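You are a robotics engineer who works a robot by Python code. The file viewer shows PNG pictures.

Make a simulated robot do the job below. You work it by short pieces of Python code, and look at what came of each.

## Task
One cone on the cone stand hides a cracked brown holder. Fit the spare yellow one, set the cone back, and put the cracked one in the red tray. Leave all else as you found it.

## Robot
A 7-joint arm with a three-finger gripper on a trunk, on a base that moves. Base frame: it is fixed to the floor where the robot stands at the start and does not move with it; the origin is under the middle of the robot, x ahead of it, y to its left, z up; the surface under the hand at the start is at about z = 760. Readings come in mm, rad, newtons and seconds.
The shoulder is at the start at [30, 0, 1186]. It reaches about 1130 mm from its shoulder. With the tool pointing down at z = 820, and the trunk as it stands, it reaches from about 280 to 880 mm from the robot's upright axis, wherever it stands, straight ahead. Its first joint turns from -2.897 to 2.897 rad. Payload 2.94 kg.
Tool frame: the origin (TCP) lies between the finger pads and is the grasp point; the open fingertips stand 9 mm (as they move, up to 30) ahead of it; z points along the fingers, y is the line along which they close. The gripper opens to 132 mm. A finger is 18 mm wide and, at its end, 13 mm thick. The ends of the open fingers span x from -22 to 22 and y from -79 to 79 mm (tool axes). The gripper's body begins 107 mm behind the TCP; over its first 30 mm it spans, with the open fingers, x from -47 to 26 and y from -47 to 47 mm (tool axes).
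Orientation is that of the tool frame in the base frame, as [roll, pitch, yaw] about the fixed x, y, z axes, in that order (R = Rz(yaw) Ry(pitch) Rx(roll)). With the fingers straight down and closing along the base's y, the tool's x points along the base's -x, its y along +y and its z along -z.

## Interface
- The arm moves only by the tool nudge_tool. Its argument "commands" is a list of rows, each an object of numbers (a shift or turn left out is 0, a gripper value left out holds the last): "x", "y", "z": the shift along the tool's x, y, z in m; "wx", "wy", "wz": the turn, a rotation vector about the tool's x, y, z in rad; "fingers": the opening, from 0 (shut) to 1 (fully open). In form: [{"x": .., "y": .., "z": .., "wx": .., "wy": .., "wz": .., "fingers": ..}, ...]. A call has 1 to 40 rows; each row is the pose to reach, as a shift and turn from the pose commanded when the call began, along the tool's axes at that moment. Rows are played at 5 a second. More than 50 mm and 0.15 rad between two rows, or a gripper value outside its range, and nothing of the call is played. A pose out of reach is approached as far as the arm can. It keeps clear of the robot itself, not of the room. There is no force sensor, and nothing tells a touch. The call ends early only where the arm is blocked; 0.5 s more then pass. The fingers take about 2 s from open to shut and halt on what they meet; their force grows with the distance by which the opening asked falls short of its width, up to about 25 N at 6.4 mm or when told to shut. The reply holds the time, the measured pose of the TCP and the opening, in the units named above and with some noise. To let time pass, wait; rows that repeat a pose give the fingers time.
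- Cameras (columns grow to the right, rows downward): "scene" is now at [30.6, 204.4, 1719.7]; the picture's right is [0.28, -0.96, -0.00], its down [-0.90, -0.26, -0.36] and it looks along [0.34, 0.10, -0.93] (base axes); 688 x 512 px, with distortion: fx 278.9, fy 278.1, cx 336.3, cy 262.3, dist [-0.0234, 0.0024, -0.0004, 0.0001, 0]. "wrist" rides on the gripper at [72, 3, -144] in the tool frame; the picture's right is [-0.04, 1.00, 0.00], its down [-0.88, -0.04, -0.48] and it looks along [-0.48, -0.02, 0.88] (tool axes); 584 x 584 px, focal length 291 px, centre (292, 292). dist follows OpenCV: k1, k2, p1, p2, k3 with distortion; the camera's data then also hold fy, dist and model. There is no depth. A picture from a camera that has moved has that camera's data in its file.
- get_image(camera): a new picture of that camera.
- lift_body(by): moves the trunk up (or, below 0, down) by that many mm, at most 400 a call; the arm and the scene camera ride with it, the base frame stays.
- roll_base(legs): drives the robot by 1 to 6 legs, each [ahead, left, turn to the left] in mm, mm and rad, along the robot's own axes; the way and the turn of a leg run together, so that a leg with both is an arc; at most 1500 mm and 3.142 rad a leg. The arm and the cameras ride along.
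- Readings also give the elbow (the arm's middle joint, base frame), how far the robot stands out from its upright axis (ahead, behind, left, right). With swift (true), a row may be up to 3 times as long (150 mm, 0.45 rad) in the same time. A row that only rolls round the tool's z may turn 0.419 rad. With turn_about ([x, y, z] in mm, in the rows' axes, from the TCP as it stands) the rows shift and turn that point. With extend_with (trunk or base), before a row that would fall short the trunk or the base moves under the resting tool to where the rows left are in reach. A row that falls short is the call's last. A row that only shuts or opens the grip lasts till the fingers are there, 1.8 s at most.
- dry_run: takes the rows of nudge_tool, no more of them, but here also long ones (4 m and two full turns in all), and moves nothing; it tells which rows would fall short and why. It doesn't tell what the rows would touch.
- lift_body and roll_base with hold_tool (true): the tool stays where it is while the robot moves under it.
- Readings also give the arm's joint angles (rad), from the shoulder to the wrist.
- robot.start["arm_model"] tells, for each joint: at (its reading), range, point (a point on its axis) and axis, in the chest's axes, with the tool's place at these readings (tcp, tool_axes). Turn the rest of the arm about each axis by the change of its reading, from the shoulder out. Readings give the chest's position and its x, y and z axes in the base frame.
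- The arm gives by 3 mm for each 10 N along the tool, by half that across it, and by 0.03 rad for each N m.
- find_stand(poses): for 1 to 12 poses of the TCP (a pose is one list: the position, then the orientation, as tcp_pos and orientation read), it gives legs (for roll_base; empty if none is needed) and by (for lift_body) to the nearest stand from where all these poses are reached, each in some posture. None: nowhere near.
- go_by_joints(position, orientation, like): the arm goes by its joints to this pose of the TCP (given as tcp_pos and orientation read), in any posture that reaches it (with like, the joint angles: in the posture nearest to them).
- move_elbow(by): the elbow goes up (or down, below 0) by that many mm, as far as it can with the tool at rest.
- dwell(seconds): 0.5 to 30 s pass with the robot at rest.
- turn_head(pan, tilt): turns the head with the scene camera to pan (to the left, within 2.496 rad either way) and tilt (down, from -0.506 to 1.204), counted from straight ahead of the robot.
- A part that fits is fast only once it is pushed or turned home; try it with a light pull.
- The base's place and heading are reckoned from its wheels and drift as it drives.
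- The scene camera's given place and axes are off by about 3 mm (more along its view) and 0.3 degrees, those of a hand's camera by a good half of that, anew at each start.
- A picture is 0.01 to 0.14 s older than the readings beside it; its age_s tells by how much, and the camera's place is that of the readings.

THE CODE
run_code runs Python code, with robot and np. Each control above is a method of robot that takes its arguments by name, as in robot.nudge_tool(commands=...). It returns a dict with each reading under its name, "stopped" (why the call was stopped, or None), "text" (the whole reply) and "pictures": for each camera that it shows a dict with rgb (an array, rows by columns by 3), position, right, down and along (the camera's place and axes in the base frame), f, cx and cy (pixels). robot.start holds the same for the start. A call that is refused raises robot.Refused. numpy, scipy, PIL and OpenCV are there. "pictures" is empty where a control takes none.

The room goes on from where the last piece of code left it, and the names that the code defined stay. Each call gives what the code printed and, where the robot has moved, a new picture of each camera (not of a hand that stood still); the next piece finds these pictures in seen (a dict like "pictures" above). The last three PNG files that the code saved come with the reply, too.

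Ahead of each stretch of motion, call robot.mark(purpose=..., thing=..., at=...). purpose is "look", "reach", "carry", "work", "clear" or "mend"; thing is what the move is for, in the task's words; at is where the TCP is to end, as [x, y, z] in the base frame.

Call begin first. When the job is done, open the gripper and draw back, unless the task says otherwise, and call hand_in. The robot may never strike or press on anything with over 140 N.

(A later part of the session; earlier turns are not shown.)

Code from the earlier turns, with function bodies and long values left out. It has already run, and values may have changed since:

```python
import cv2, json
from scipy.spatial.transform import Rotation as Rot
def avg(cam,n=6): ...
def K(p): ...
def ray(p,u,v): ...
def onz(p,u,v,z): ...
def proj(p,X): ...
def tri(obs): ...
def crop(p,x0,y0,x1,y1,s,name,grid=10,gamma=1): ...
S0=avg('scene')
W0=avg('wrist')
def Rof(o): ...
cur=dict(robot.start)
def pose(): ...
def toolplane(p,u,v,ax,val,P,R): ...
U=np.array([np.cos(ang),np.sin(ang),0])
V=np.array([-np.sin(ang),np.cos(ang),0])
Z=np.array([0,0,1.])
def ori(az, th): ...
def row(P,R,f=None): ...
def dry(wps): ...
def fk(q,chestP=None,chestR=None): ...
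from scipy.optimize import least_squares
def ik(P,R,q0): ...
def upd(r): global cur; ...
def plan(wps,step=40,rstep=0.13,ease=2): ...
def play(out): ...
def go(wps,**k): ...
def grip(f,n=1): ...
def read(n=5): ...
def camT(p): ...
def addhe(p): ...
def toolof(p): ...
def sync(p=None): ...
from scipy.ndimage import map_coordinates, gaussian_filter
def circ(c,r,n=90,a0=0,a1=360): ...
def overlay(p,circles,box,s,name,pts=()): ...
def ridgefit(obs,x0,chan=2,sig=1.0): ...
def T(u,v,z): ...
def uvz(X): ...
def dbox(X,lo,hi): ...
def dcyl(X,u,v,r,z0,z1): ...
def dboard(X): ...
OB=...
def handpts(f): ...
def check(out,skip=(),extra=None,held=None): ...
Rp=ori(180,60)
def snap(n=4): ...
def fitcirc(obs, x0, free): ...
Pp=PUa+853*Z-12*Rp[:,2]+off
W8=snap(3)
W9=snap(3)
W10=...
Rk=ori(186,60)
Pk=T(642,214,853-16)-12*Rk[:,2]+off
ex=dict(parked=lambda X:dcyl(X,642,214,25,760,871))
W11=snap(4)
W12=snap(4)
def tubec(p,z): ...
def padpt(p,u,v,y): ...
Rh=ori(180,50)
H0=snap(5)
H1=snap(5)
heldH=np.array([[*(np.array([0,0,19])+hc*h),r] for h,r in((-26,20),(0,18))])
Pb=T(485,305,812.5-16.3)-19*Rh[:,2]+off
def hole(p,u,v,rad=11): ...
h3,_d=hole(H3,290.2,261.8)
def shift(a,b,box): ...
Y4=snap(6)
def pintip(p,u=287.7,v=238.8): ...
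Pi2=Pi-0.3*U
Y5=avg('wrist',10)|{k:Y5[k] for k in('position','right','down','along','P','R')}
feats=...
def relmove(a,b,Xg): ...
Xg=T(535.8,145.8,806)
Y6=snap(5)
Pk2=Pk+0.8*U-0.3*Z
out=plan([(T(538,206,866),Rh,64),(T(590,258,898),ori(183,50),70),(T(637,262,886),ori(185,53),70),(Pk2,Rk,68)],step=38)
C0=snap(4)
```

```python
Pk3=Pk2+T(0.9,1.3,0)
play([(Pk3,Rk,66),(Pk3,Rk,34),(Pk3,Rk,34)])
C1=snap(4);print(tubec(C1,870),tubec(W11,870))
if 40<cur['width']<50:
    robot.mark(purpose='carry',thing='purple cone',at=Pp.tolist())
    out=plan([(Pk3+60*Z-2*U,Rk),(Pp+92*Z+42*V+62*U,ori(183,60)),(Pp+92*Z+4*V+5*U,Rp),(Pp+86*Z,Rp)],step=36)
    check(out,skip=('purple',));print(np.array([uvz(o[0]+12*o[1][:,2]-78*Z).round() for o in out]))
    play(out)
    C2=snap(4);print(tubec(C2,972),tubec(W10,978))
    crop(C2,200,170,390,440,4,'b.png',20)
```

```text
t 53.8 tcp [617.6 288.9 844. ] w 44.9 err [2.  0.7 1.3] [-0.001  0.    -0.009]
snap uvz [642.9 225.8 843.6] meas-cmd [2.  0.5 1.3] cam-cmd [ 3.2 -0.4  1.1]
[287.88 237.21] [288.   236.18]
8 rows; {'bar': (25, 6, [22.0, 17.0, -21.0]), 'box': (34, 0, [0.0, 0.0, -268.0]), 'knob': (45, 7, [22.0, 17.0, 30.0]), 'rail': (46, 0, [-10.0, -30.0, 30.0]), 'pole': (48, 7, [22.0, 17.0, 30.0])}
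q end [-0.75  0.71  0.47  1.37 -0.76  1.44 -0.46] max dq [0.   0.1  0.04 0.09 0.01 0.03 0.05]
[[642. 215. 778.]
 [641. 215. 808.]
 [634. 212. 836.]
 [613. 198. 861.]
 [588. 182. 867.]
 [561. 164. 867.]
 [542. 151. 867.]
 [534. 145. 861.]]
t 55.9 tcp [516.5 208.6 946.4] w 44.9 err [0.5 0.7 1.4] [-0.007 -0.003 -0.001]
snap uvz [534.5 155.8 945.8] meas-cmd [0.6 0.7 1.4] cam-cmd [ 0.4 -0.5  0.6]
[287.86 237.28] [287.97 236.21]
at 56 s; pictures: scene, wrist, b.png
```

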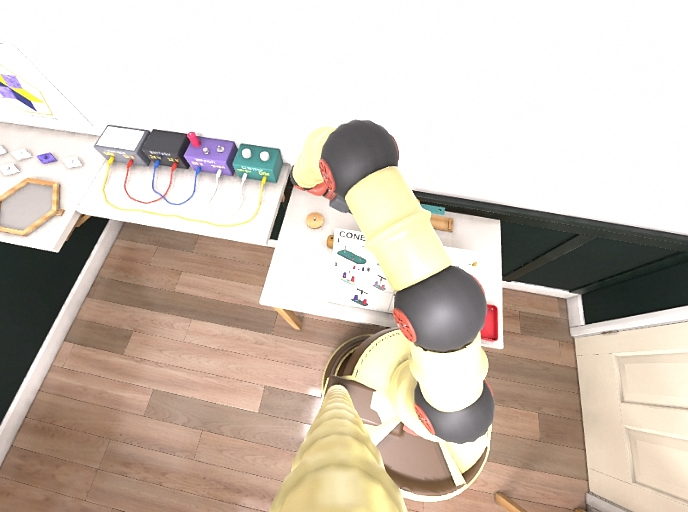

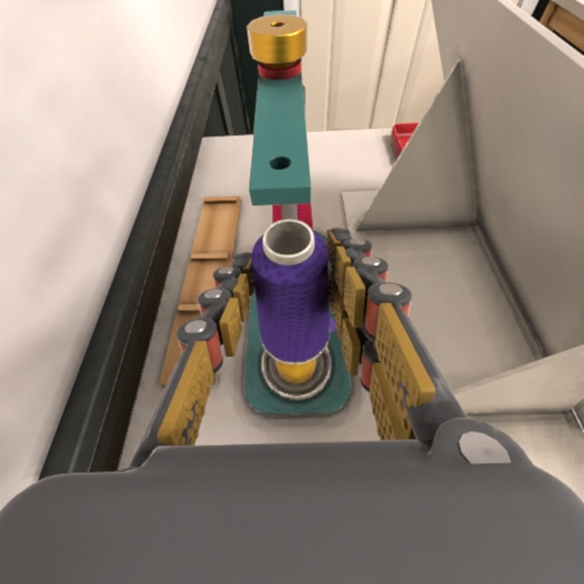

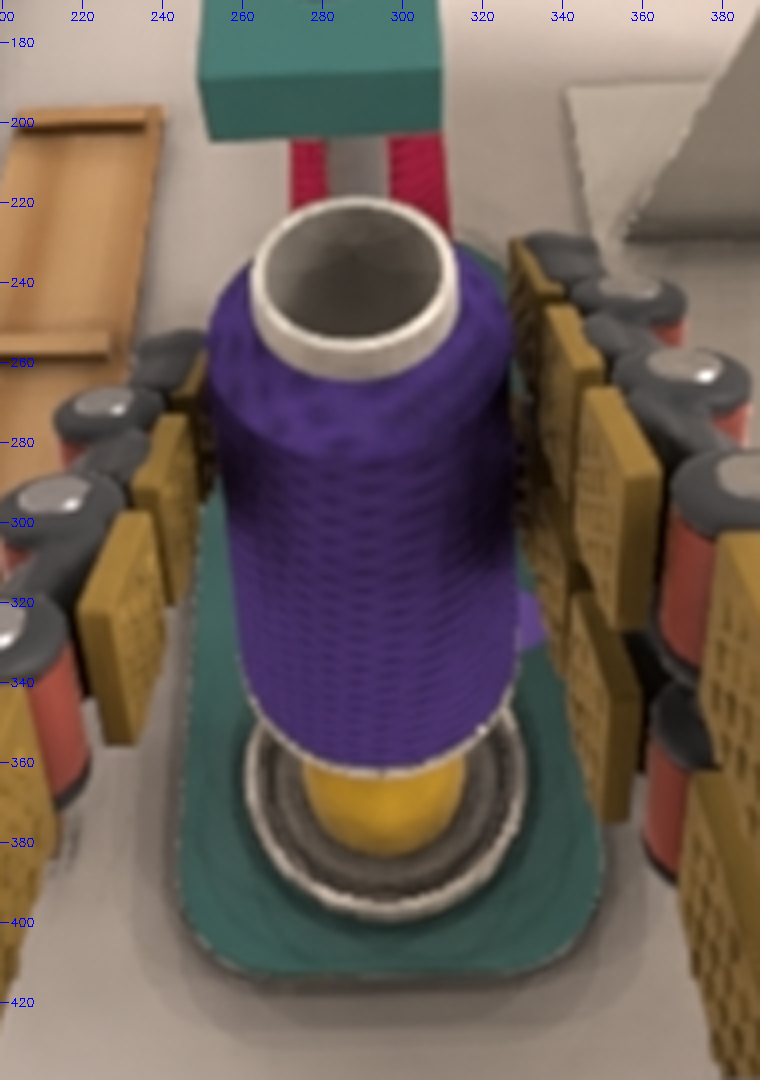

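```python
Pp2=Pp+T(0.5,-0.3,0)
play([(Pp2+h*Z,Rp,34) for h in (76,58,40,24,12,5,1,-1.5,-3,-3)])
C3=snap(8);print(tubec(C3,886),tubec(W9,886))
crop(C3,200,170,390,400,4,'a.png',20);crop(W9,200,170,390,400,4,'b.png',20)
feats=[((250,345,335,378),785),((254,175,275,215),785),((303,175,328,215),785),((316,218,342,240),772),((178,138,232,158),772),((158,196,215,218),775),((138,252,203,274),775),((112,340,140,364),765),((340,132,365,150),763),((358,165,390,185),763),((495,160,530,185),763),((222,372,262,398),768),((330,372,368,398),768),((258,92,315,120),875),((265,0,300,30),985)]
relmove(W9,C3,T(535.8,145.8,850))
```

```text
t 57.9 tcp [517.9 207.1 859.8] w 44.9 err [ 1.4 -0.5  3.8] [-0.01  -0.002  0.001]
snap uvz [535.3 154.7 858.5] meas-cmd [ 1.3 -0.7  3.8] cam-cmd [ 0.6 -1.1  3.3]
[288.05 236.48] [287.92 236.11]
13 move uvz [ 0.55 -0.98  0.81] rot mrad [-7.1 -0.3  4.9] rms 0.23 sd [0.06 0.2  0.1 ]
at 58 s; pictures: scene, wrist, a.png, b.png
```

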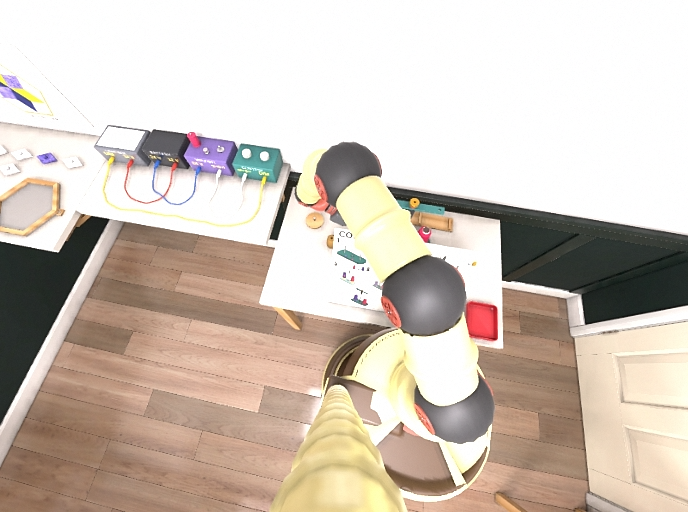

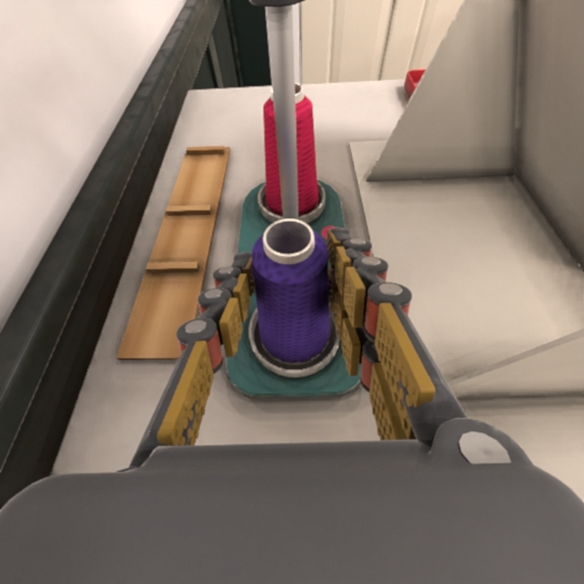

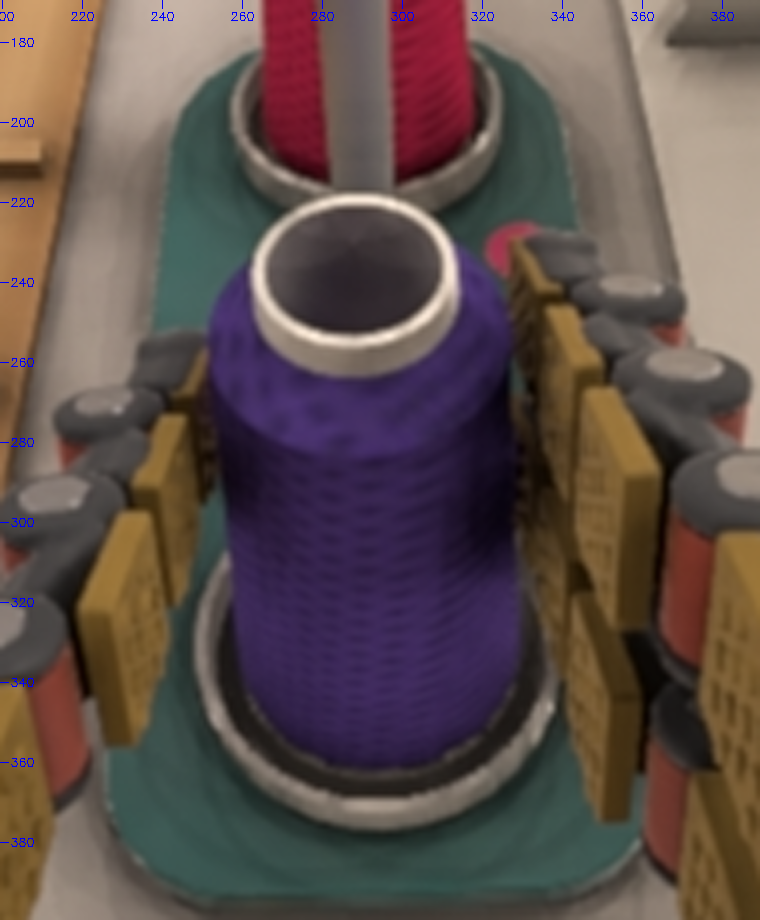

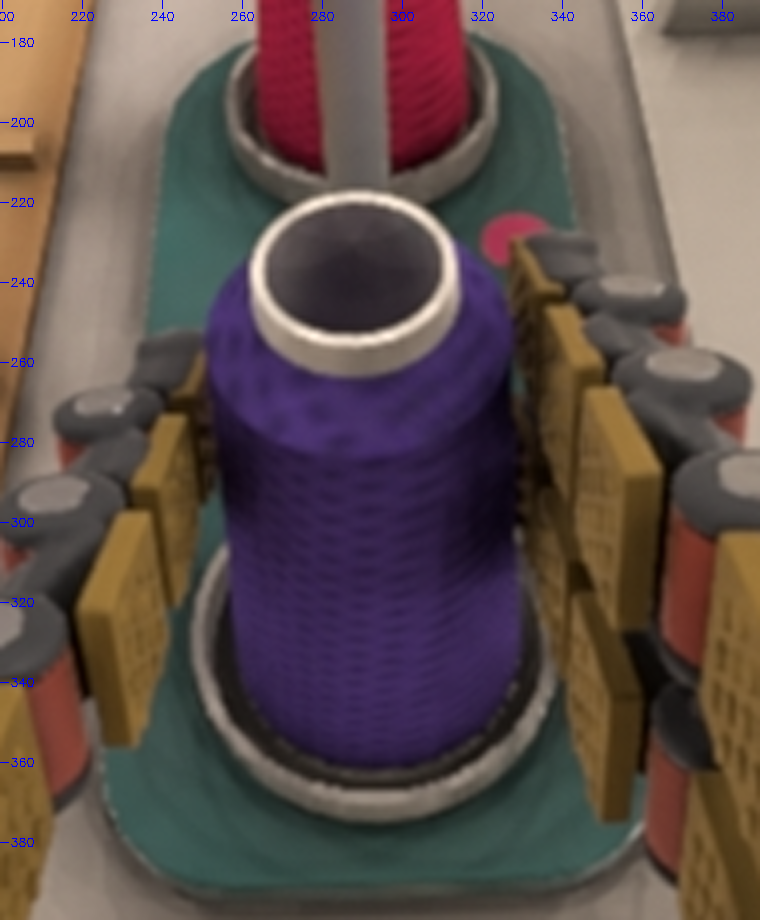

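```python
robot.mark(purpose='work',thing='purple cone',at=(Pp2+2.4*Z).tolist())
Pp3=Pp2+0.5*V
play([(Pp3+2.4*Z,Rp,34)]*3)
C4=snap(8);print(tubec(C4,886))
relmove(C3,C4,T(535.8,145.8,850));relmove(W9,C4,T(535.8,145.8,850))
crop(C4,200,170,390,400,4,'a.png',20)
```

```text
t 58.7 tcp [515.4 209.8 861.4] w 44.9 err [-1.1  1.7  0. ] [-0.003 -0.004 -0.001]
snap uvz [534.6 156.6 861.5] meas-cmd [-0.9  1.8  0. ] cam-cmd [ 1.6 -0.   0.3]
[288.03 236.37]
14 move uvz [-0.14  1.55  0.25] rot mrad [ 2.  -0.7 -1.4] rms 0.29 sd [0.06 0.23 0.11]
15 move uvz [0.34 0.75 1.14] rot mrad [-5.1 -0.4  3.6] rms 0.35 sd [0.11 0.25 0.16]
at 59 s; pictures: scene, wrist, a.png
```

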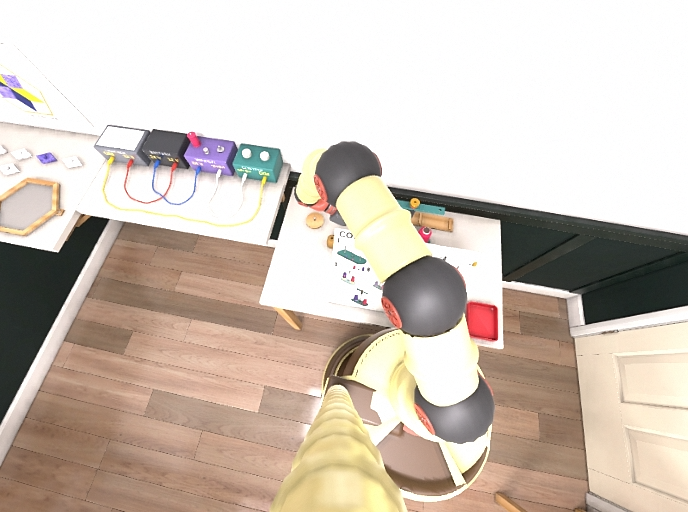

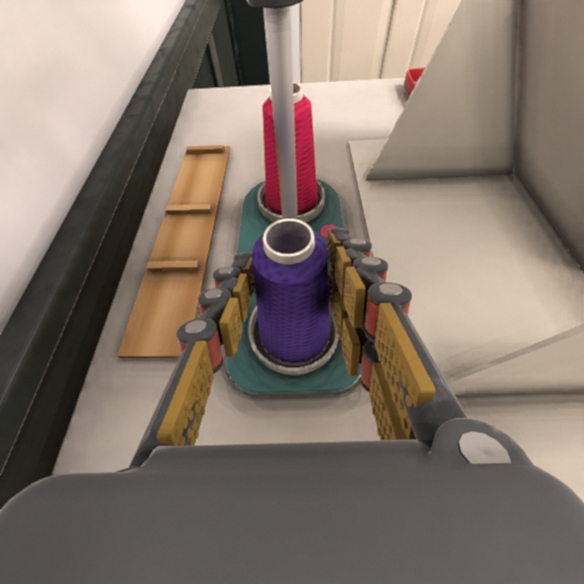

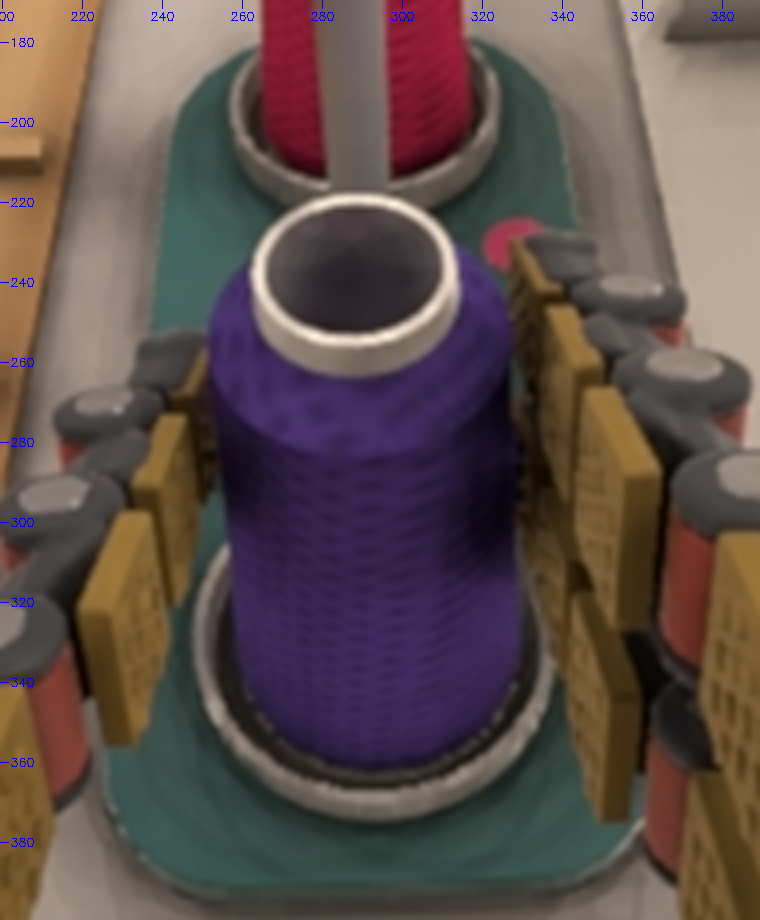

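```python
def scenez(p,u,v):
    # depth by a simple model: table, rack, stand plate, board foot, board back, gussets, wall
    o,r=ray(p,u,v);o=uvz(o);r=uvz(r);best=1e9
    def hit(t,ok):
        nonlocal best
        X=o+t*r
        if t>0 and t<best and ok(X):best=t
    hit((760-o[2])/r[2],lambda X:212<X[0]<712 and -330<X[1]<510)
    hit((766-o[2])/r[2],lambda X:615<X[0]<692 and -146<X[1]<160)
    hit((772-o[2])/r[2],lambda X:480<X[0]<592 and -58<X[1]<192)
    hit((763-o[2])/r[2],lambda X:262<X[0]<457 and -146<X[1]<277)
    hit((-57-o[1])/r[1],lambda X:X[2]>763 and X[2]<980 and 262+(X[2]-760)*.585<X[0]<446-(X[2]-763)*.25)
    hit((743-o[0])/r[0],lambda X:X[2]>830)
    hit((720-o[0])/r[0],lambda X:700<X[2]<=830)
    if best>1e8:return None
    X=o+best*r;return T(*X)
def relmove2(a,b,Xg,mask):
    A=cv2.cvtColor(a['rgb'],cv2.COLOR_RGB2GRAY);B=cv2.cvtColor(b['rgb'],cv2.COLOR_RGB2GRAY)
    A=gaussian_filter(A.astype(float),1.2);B=gaussian_filter(B.astype(float),1.2)
    A=A-gaussian_filter(A,5);B=B-gaussian_filter(B,5)
    g=np.hypot(*np.gradient(A));ys,xs=np.nonzero((g>1.5)&mask);idx=np.random.default_rng(0).permutation(len(xs))[:5000]
    X=[];I=[]
    for i in idx:
        x=scenez(a,xs[i],ys[i])
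        if x is not None:X.append(x);I.append(A[ys[i],xs[i]])
    X=np.array(X);I=np.array(I)
    def f(x):
        uv=proj(a,Rot.from_rotvec(x[3:]/1000).inv().apply(X-Xg-x[:3])+Xg)
        return map_coordinates(B,[uv[:,1],uv[:,0]],order=1)-I
    s=least_squares(f,np.zeros(6),loss='soft_l1',f_scale=1,diff_step=None,x_scale=1)
    print(len(X),'move',uvz(s.x[:3]).round(2),'rot',uvz(s.x[3:]).round(1),'rms',s.fun.std().round(2))
m=np.ones((584,584),np.uint8);m[410:]=0
cv2.fillPoly(m,[np.array([(250,0),(325,0),(330,215),(385,230),(430,290),(480,420),(370,420),(345,370),(300,385),(245,370),(215,420),(120,420),(165,320),(215,245),(250,215)])],0)
m=m.astype(bool)
Xg=T(535.8,145.8,850)
for a,b in((C3,C4),(W9,C3),(W9,C4),(W8,W9)):relmove2(a,b,Xg,m)
m2=m.copy();m2[330:,:180]=False;m2[300:,420:]=False
for a,b in((Y4,Y5),(H1,Y4),(H1,Y5),(H0,H1),(Y5,Y6)):relmove2(a,b,T(535.8,145.8,806),m2)
```

```text
4096 move [-0.  0.  0.] rot [ 0. -0.  0.] rms 5.6
4033 move [ 0.32 -1.22  1.16] rot [-5.3 -1.3  5.9] rms 2.2
4033 move [-0.4   0.59  2.06] rot [-1.7 -3.7  6.3] rms 2.27
4114 move [ 0. -0.  0.] rot [-0. -0.  0.] rms 5.07
4680 move [ 0.4  -0.23  0.1 ] rot [ 8.  -2.6  1.2] rms 2.65
4642 move [ 0.21 -0.33  0.69] rot [-5.2  2.9 -0.4] rms 1.95
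4642 move [ 0.59 -0.5   0.8 ] rot [ 2.9 -0.1  0.7] rms 1.86
4686 move [-0.04 -0.18 -0.64] rot [-0.5  0.8  0.4] rms 1.99
4603 move [ 0.15 -0.66  0.7 ] rot [ 1.2 -1.  -0.6] rms 1.91
at 59 s; pictures: none, as the robot has not moved
```

```python
robot.mark(purpose='clear',thing='purple cone',at=(Pp+60*V+30*Z).tolist())
Pp4=Pp3-0.3*V+0.2*Z
play([(Pp4,Rp,34),(Pp4,Rp,70)])
C5=snap(6);print(tubec(C5,886),tubec(W8,886))
crop(C5,200,170,390,400,4,'a.png',20);crop(W8,200,170,390,400,4,'b.png',20)
ex.pop('parked');OB.pop('spare');OB.pop('pin')
Pb2=Pb+T(-0.2,0.2,-0.5)
out=plan([(Pp+62*V+16*Z-2*U,ori(180,56),68),(T(505,290,872),ori(180,51),62),(Pb2+30*Z+2*V,Rh,60),(Pb2,Rh,56)],step=36)
check(out,extra=ex);print(np.array([uvz(o[0]).round() for o in out]))
```

```text
t 59.7 tcp [516.5 208.4 859.9] w 69.6 err [-0.   0.6  0.7] [-0.007 -0.001 -0.004]
snap uvz [535.  155.6 859.6] meas-cmd [0.  0.6 0.7] cam-cmd [ 1.7 -0.5  0.3]
[287.32 237.01] [286.53 235.56]
9 rows; {'brown': (7, 8, [-10.0, -28.0, 27.0]), 'purple': (11, 0, [10.0, -35.0, 24.0]), 'table': (14, 8, [-22.0, 28.0, 27.0]), 'shelf': (36, 8, [0.0, 0.0, -200.0]), 'disc': (37, 8, [-10.0, -50.0, -10.0]), 'gus1': (39, 0, [-22.0, 57.0, -0.0]), 'cupP': (50, 0, [-22.0, 35.0, 24.0]), 'gus1b': (53, 1, [22.0, 56.0, -12.0]), 'cable': (57, 8, [0.0, 0.0, -268.0]), 'board': (59, 0, 'arm')}
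q end [-0.96  1.01  0.42  1.09 -0.53  1.38 -0.4 ] max dq [0.04 0.05 0.02 0.03 0.04 0.01 0.02]
[[535. 171. 865.]
 [534. 199. 873.]
 [531. 227. 875.]
 [521. 256. 874.]
 [509. 282. 873.]
 [495. 305. 864.]
 [483. 321. 841.]
 [483. 321. 820.]
 [483. 319. 808.]]
at 60 s; pictures: scene, wrist, a.png, b.png
```

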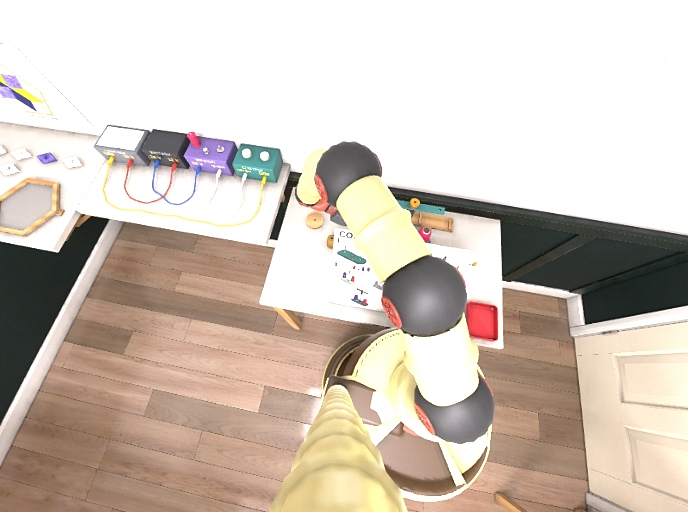

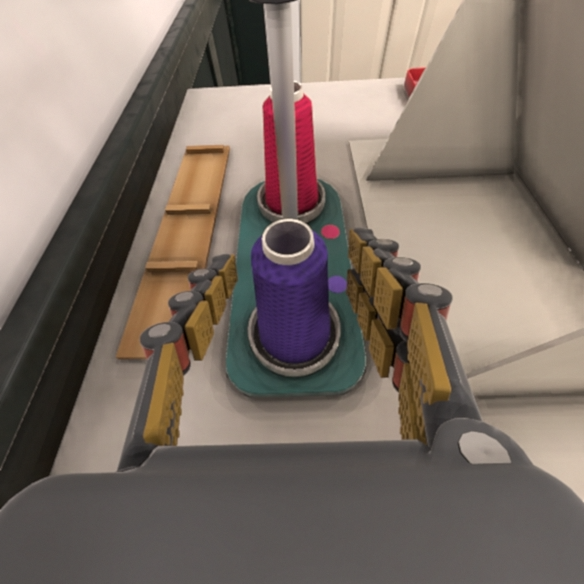

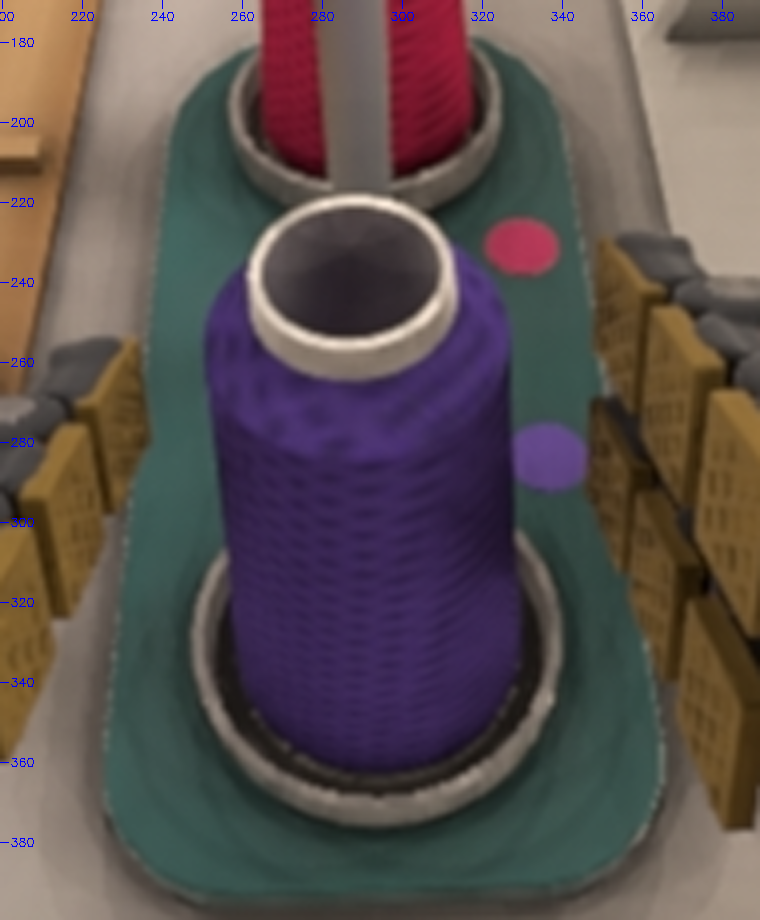

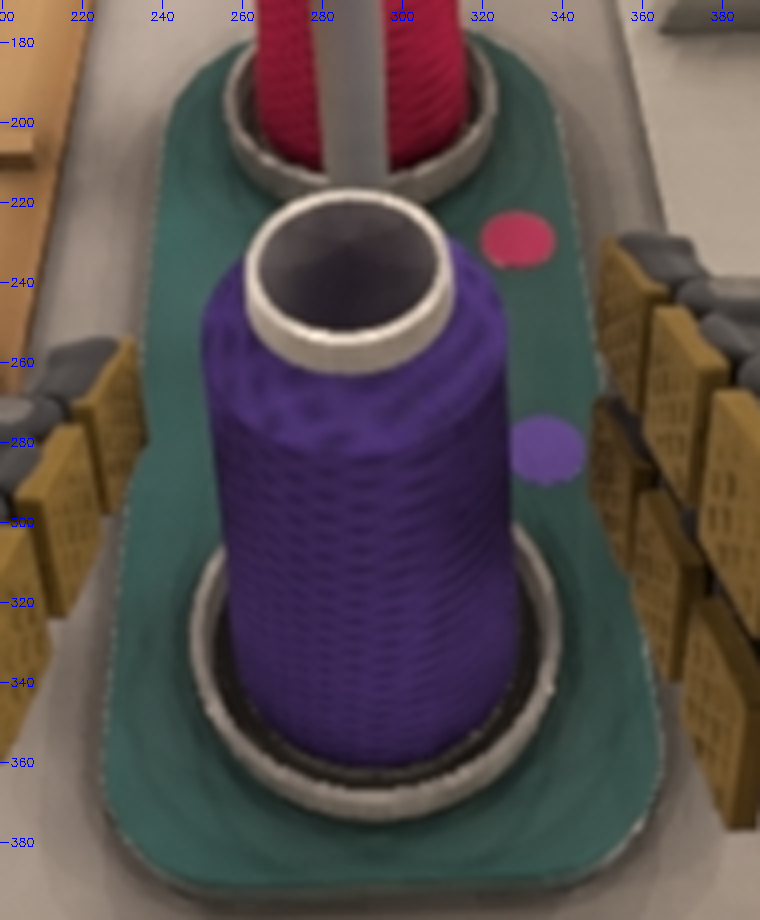

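```python
robot.mark(purpose='reach',thing='cracked brown holder',at=Pb2.tolist())
play(out)
B2=snap(4);hb2,a=hole(B2,290.4,262.1);dd=onz(B2,*hb2,807.5)-onz(B2,*h3,807.5);print(hb2,uvz(dd))
crop(S0,455,292,510,348,14,'a.png',5);crop(W0,215,0,355,100,6,'b.png',10)
if np.linalg.norm(dd)<4:
    Pb3=Pb2+dd*.8
    play([(Pb3,Rh,54),(Pb3,Rh,24),(Pb3,Rh,24)])
```

```text
t 62.1 tcp [450.5 366.4 807.4] w 55.6 err [ 1.4  0.8 -0.5] [-0.001  0.001 -0.002]
snap uvz [484.5 319.6 807.5] meas-cmd [ 1.5  0.7 -0.5] cam-cmd [ 2.6  0.5 -0.6]
[291.89675982 262.2243684 ] [-0.99179436  0.18170994  0.        ]
t 63.7 tcp [449.8 364.9 808.3] w 38.2 err [ 1.5 -0.7  0.4] [-0.002 -0.001 -0.003]
at 64 s; pictures: scene, wrist, a.png, b.png
```

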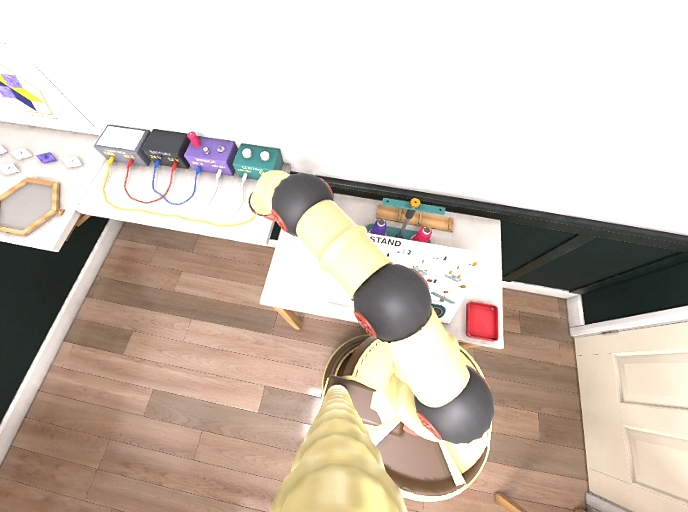

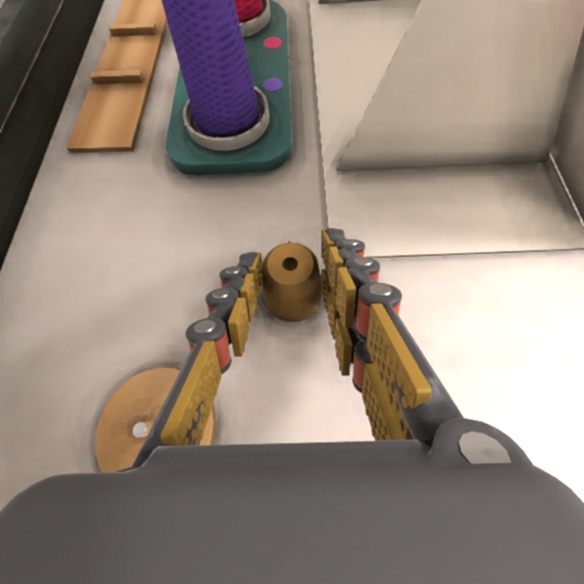

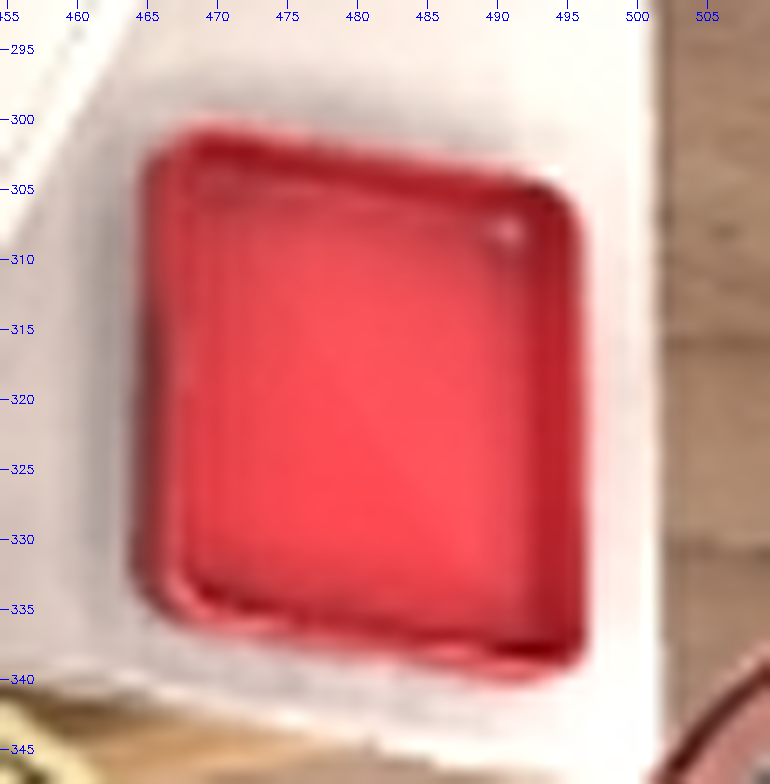

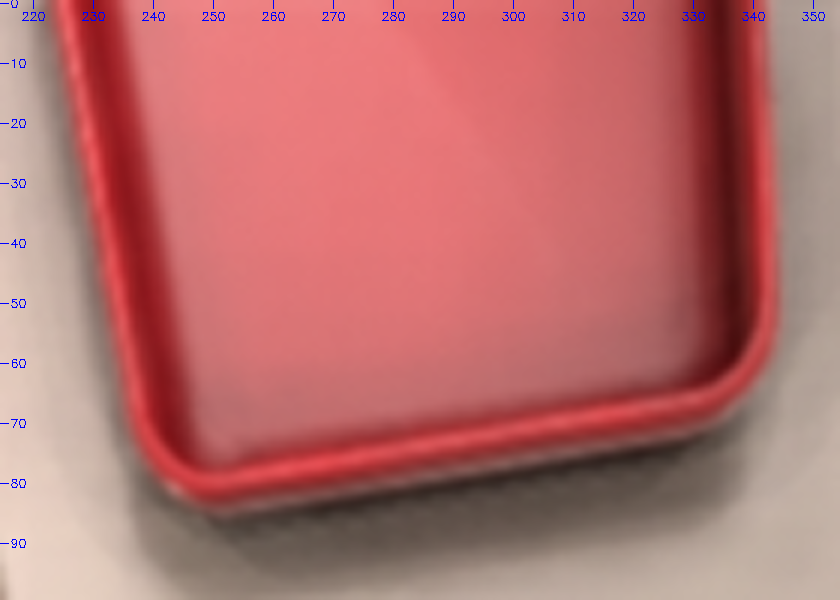

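```python
for o in ([(S0,496.3,304.5),(W0,239.5,82)],[(S0,466,300),(W0,343.3,65)]):
    X,e=tri(o);print(uvz(X).round(1),e)
print([uvz(onz(S0,*p,786)).round() for p in((466,300),(496.3,304.5),(496.3,340.5),(466,335.5))],uvz(onz(S0,479.5,321,763)).round())
def dtray(X):
    outer=dbox(X,[225,-300,760],[350,-196,788]);inner=dbox(X,[231,-294,763],[344,-202,900]);return np.maximum(outer,-inner)
OB['tray']=dtray;ex={}
Rt=ori(90,50);Pt=T(290,-249,796.2+3)-19*Rt[:,2]
wps=[(Pb3+75*Z+6*U,Rh),(T(510,295,1030),ori(172,50)),(T(485,170,1122),ori(150,50)),(T(420,-60,1128),ori(112,50)),(T(345,-235,1050),ori(92,50)),(Pt+110*Z+6*U,Rt),(Pt+30*Z,Rt)]
out=plan(wps,step=47,rstep=.14)
check(out+[(Pt,Rt,50)],held=heldH,skip=('table','tray'));check([(Pt,Rt,50)])
print(robot.dry_run(commands=[row(*o) for o in out]+[row(Pt,Rt)])['text'])
```

```text
[ 348.4 -294.9  790.9] [0.6, 0.6]
[ 348.5 -197.4  780.8] [0.2, 0.2]
[array([ 347., -195.,  786.]), array([ 350., -298.,  786.]), array([ 228., -296.,  786.]), array([ 227., -197.,  786.])] [ 288. -252.  763.]
28 rows; {'board': (41, 17, [-20.0, 0.0, 36.0]), 'shelf': (54, 0, [-47.0, 0.0, -165.0]), 'disc': (58, 0, [-10.0, -37.0, -9.0]), 'bar': (59, 8, [-20.0, 0.0, 36.0])}
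q end [ 0.39  0.71  0.64  1.47 -0.4   1.16 -0.17] max dq [0.1  0.07 0.04 0.06 0.04 0.08 0.03]
1 rows; {'tray': (7, 0, [-10.0, -38.0, 28.0]), 'table': (16, 0, [-22.0, 25.0, 28.0]), 'board': (52, 0, 'arm')}
q end [ 0.39  0.72  0.62  1.48 -0.4   1.16 -0.16] max dq 
every row is in reach
at 64 s; pictures: scene, wrist
```

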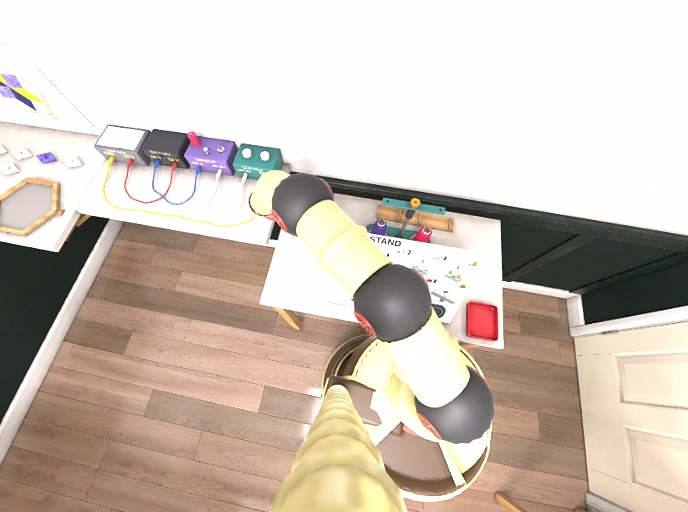

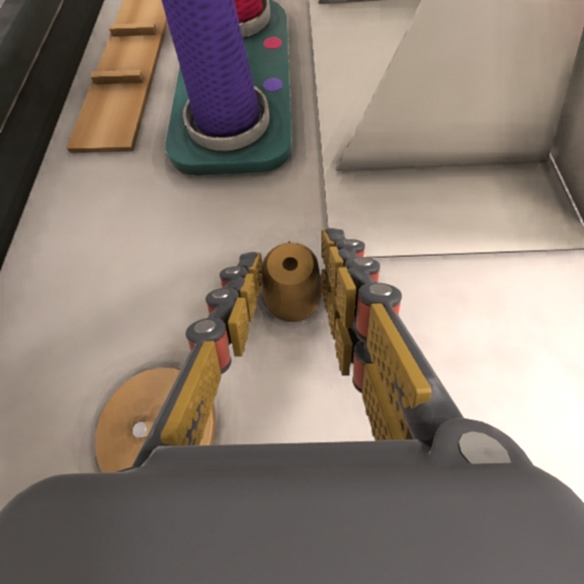

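```python
o,r1=ray(S0,340,228.3);_,r2=ray(S0,485.5,252);n=np.cross(r1,r2)
zs=[]
for p,uv in ((W10,(540,46)),(W10,(583,87)),(C2,(583,73))):
    o2,r=ray(p,*uv);X=o2+r*((o-o2)@n)/(r@n);print(uvz(X).round());zs.append(X[2])
if max(zs)<1040:
    Pt=T(289,-247,796.2+3)-19*Rt[:,2]
    wps[-2:]=[(Pt+110*Z+6*U,Rt),(Pt+30*Z,Rt)]
    out=plan(wps,step=47,rstep=.14)
    robot.mark(purpose='carry',thing='cracked brown holder',at=Pt.tolist())
    play(out)
    T0=snap(5);crop(T0,180,170,410,420,4,'a.png',10)
```

```text
[ 415.   81. 1027.]
[ 415.  119. 1026.]
[ 416.  115. 1024.]
t 69.7 tcp [ 324.5 -214.   841.3] w 38.2 err [-2.1  1.6 -0.1] [ 0.    -0.001 -0.004]
snap uvz [ 302.5 -246.1  841.4] meas-cmd [-1.9  1.8 -0.1] cam-cmd [-0.7  0.4  0.1]
at 70 s; pictures: scene, wrist, a.png
```

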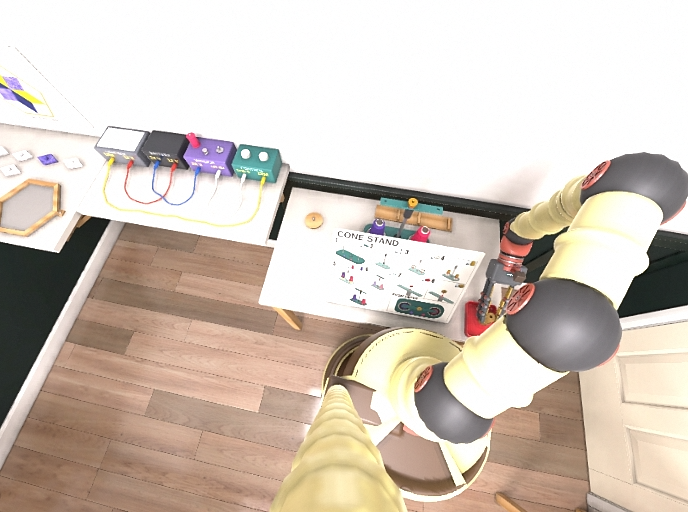

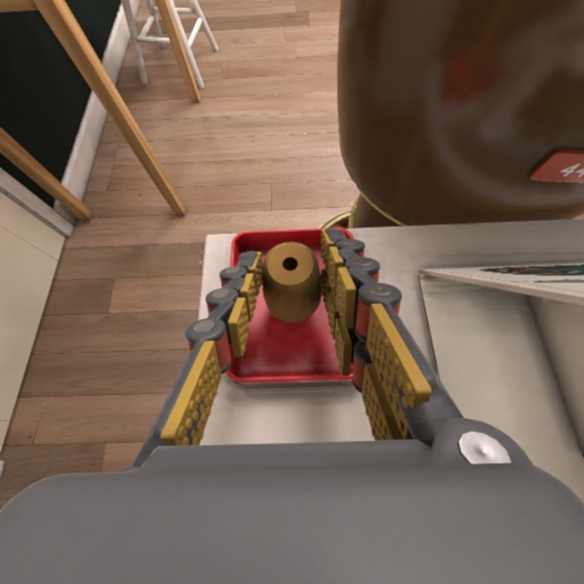

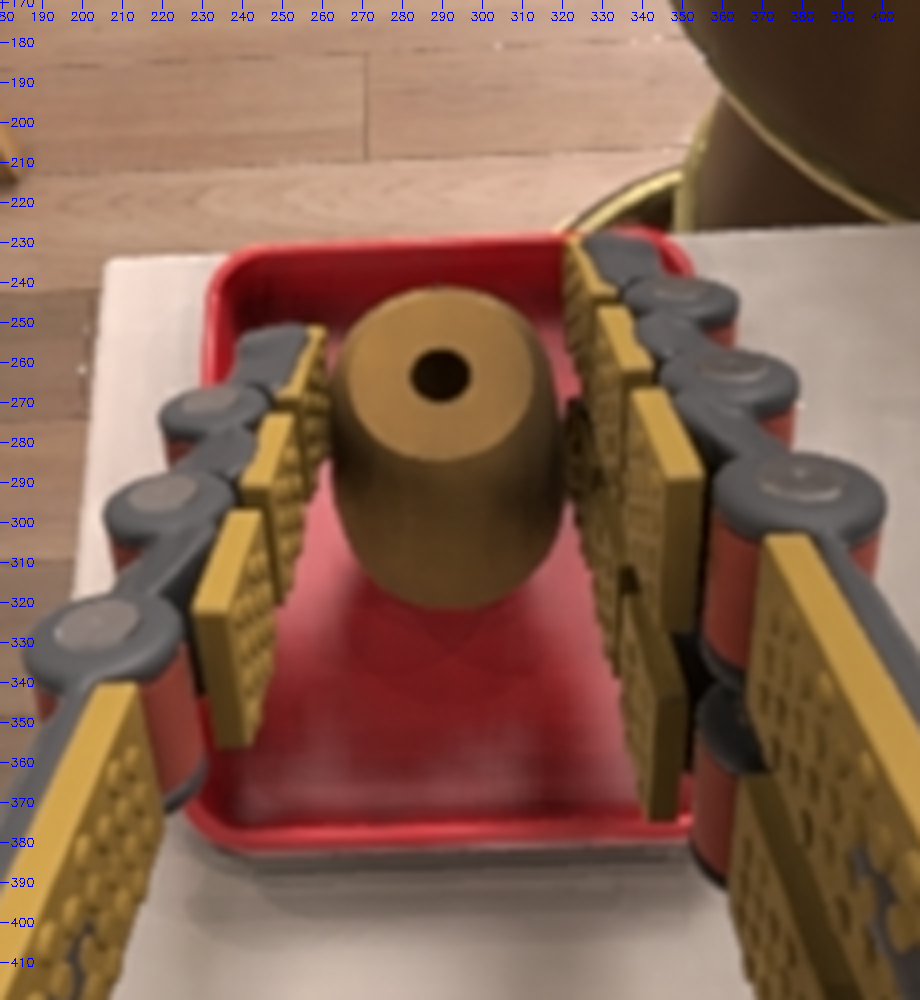

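```python
print([uvz(onz(T0,*p,786)).round() for p in((232,232),(352,227),(223,379),(290,377))])
play([(Pt+h*Z,Rt,24) for h in (20,9,3,0,-0.8)])
T1=snap(4);print(hole(T1,290,263))
robot.mark(purpose='clear',thing='cracked brown holder',at=(Pt+150*Z+50*U).tolist())
grip(52)
T2=snap(4);print(hole(T2,290,263));crop(T2,180,170,410,420,4,'a.png',10)
```

```text
[array([ 230., -295.,  786.]), array([ 231., -197.,  786.]), array([ 347., -296.,  786.]), array([ 347., -251.,  786.])]
t 71.0 tcp [ 325.  -216.3  812.5] w 38.2 err [-1.6 -0.7  1.9] [-0.001  0.001 -0.004]
snap uvz [ 302.6 -247.2  811.5] meas-cmd [-1.6 -0.5  1.9] cam-cmd [-0.7  0.  -0. ]
(array([289.73102818, 263.48310142]), np.float64(157.3471544715447))
t 72.4 tcp [ 325.7 -213.5  810.7] w 51.9 err [-0.9  2.1  0.1] [-0.001  0.002 -0.001]
snap uvz [ 303.5 -245.5  810.6] meas-cmd [-0.7  2.2  0.1] cam-cmd [ 1.   2.  -0.4]
(array([287.75247073, 262.47550989]), np.float64(158.7551724137931))
at 72 s; pictures: scene, wrist, a.png
```

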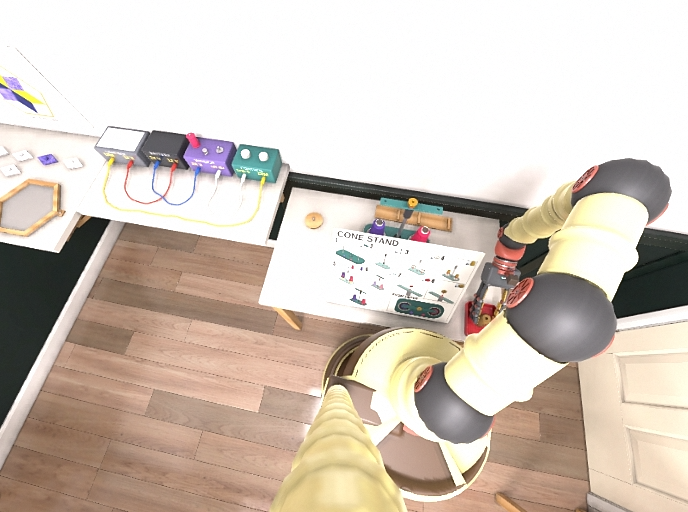

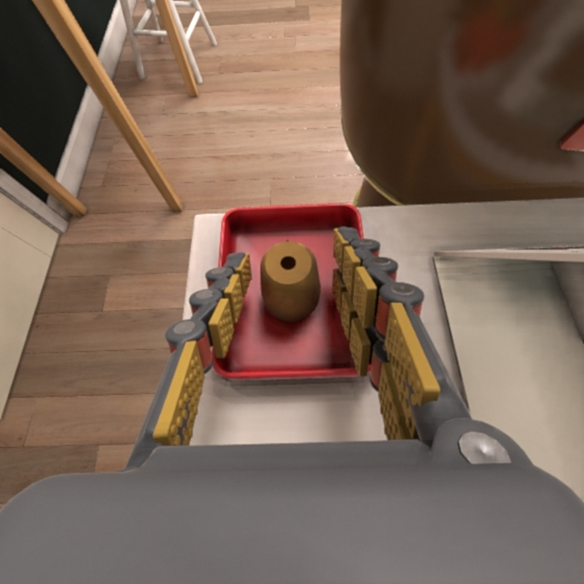

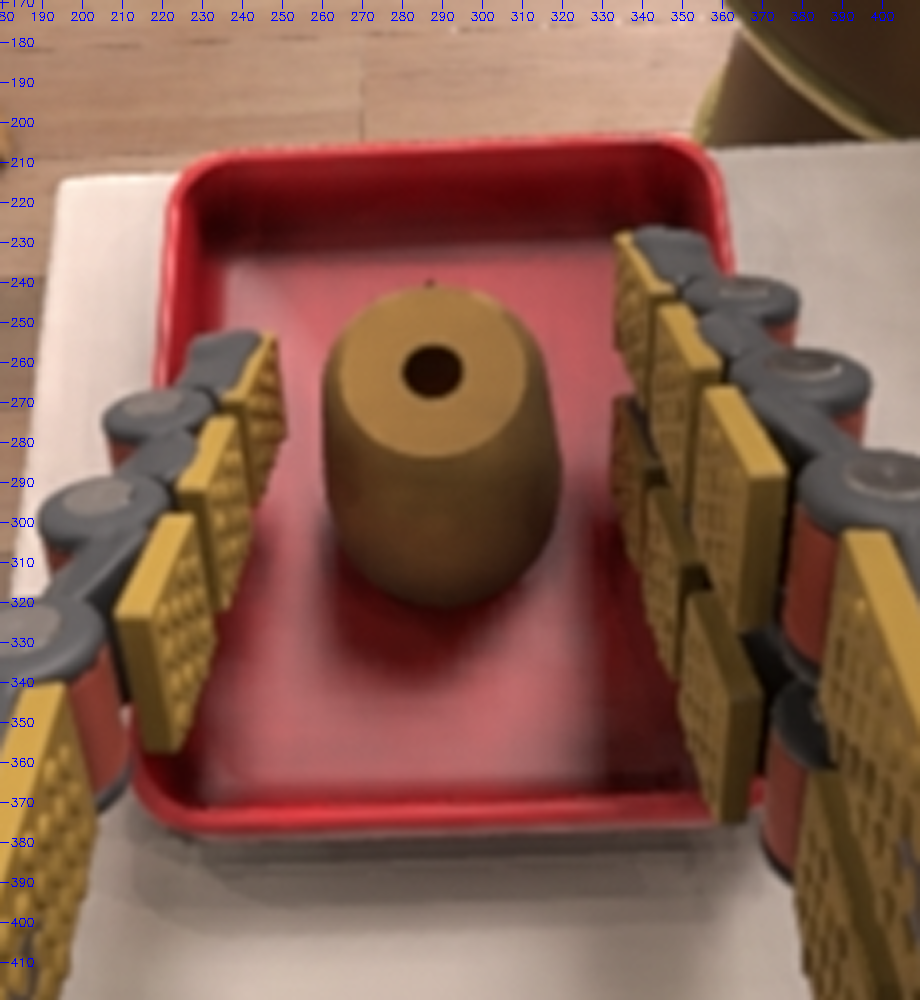

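```python
Pe=Pt+160*Z+60*U-25*V
out=plan([(Pt+50*Z+12*U,Rt,54),(Pe,Rt,110)],step=42)
check(out,skip=('table',))
robot.mark(purpose='clear',thing='cracked brown holder',at=Pe.tolist())
play(out)
S9=avg('scene',6)
crop(S0,295,185,515,350,5,'a.png',20);crop(S9,295,185,515,350,5,'b.png',20)
```

```text
7 rows; {'tray': (5, 0, [-22.0, 39.0, 28.0]), 'board': (46, 3, [0.0, 62.0, -48.0])}
q end [ 0.36  0.54  0.48  1.5  -0.35  1.44 -0.26] max dq [0.01 0.05 0.03 0.02 0.01 0.06 0.02]
t 74.3 tcp [ 387.1 -234.8  974.6] w 109.5 err [-1.7 -0.3  3.2] [ 0.002 -0.    -0.004]
at 74 s; pictures: scene, wrist, a.png, b.png
```

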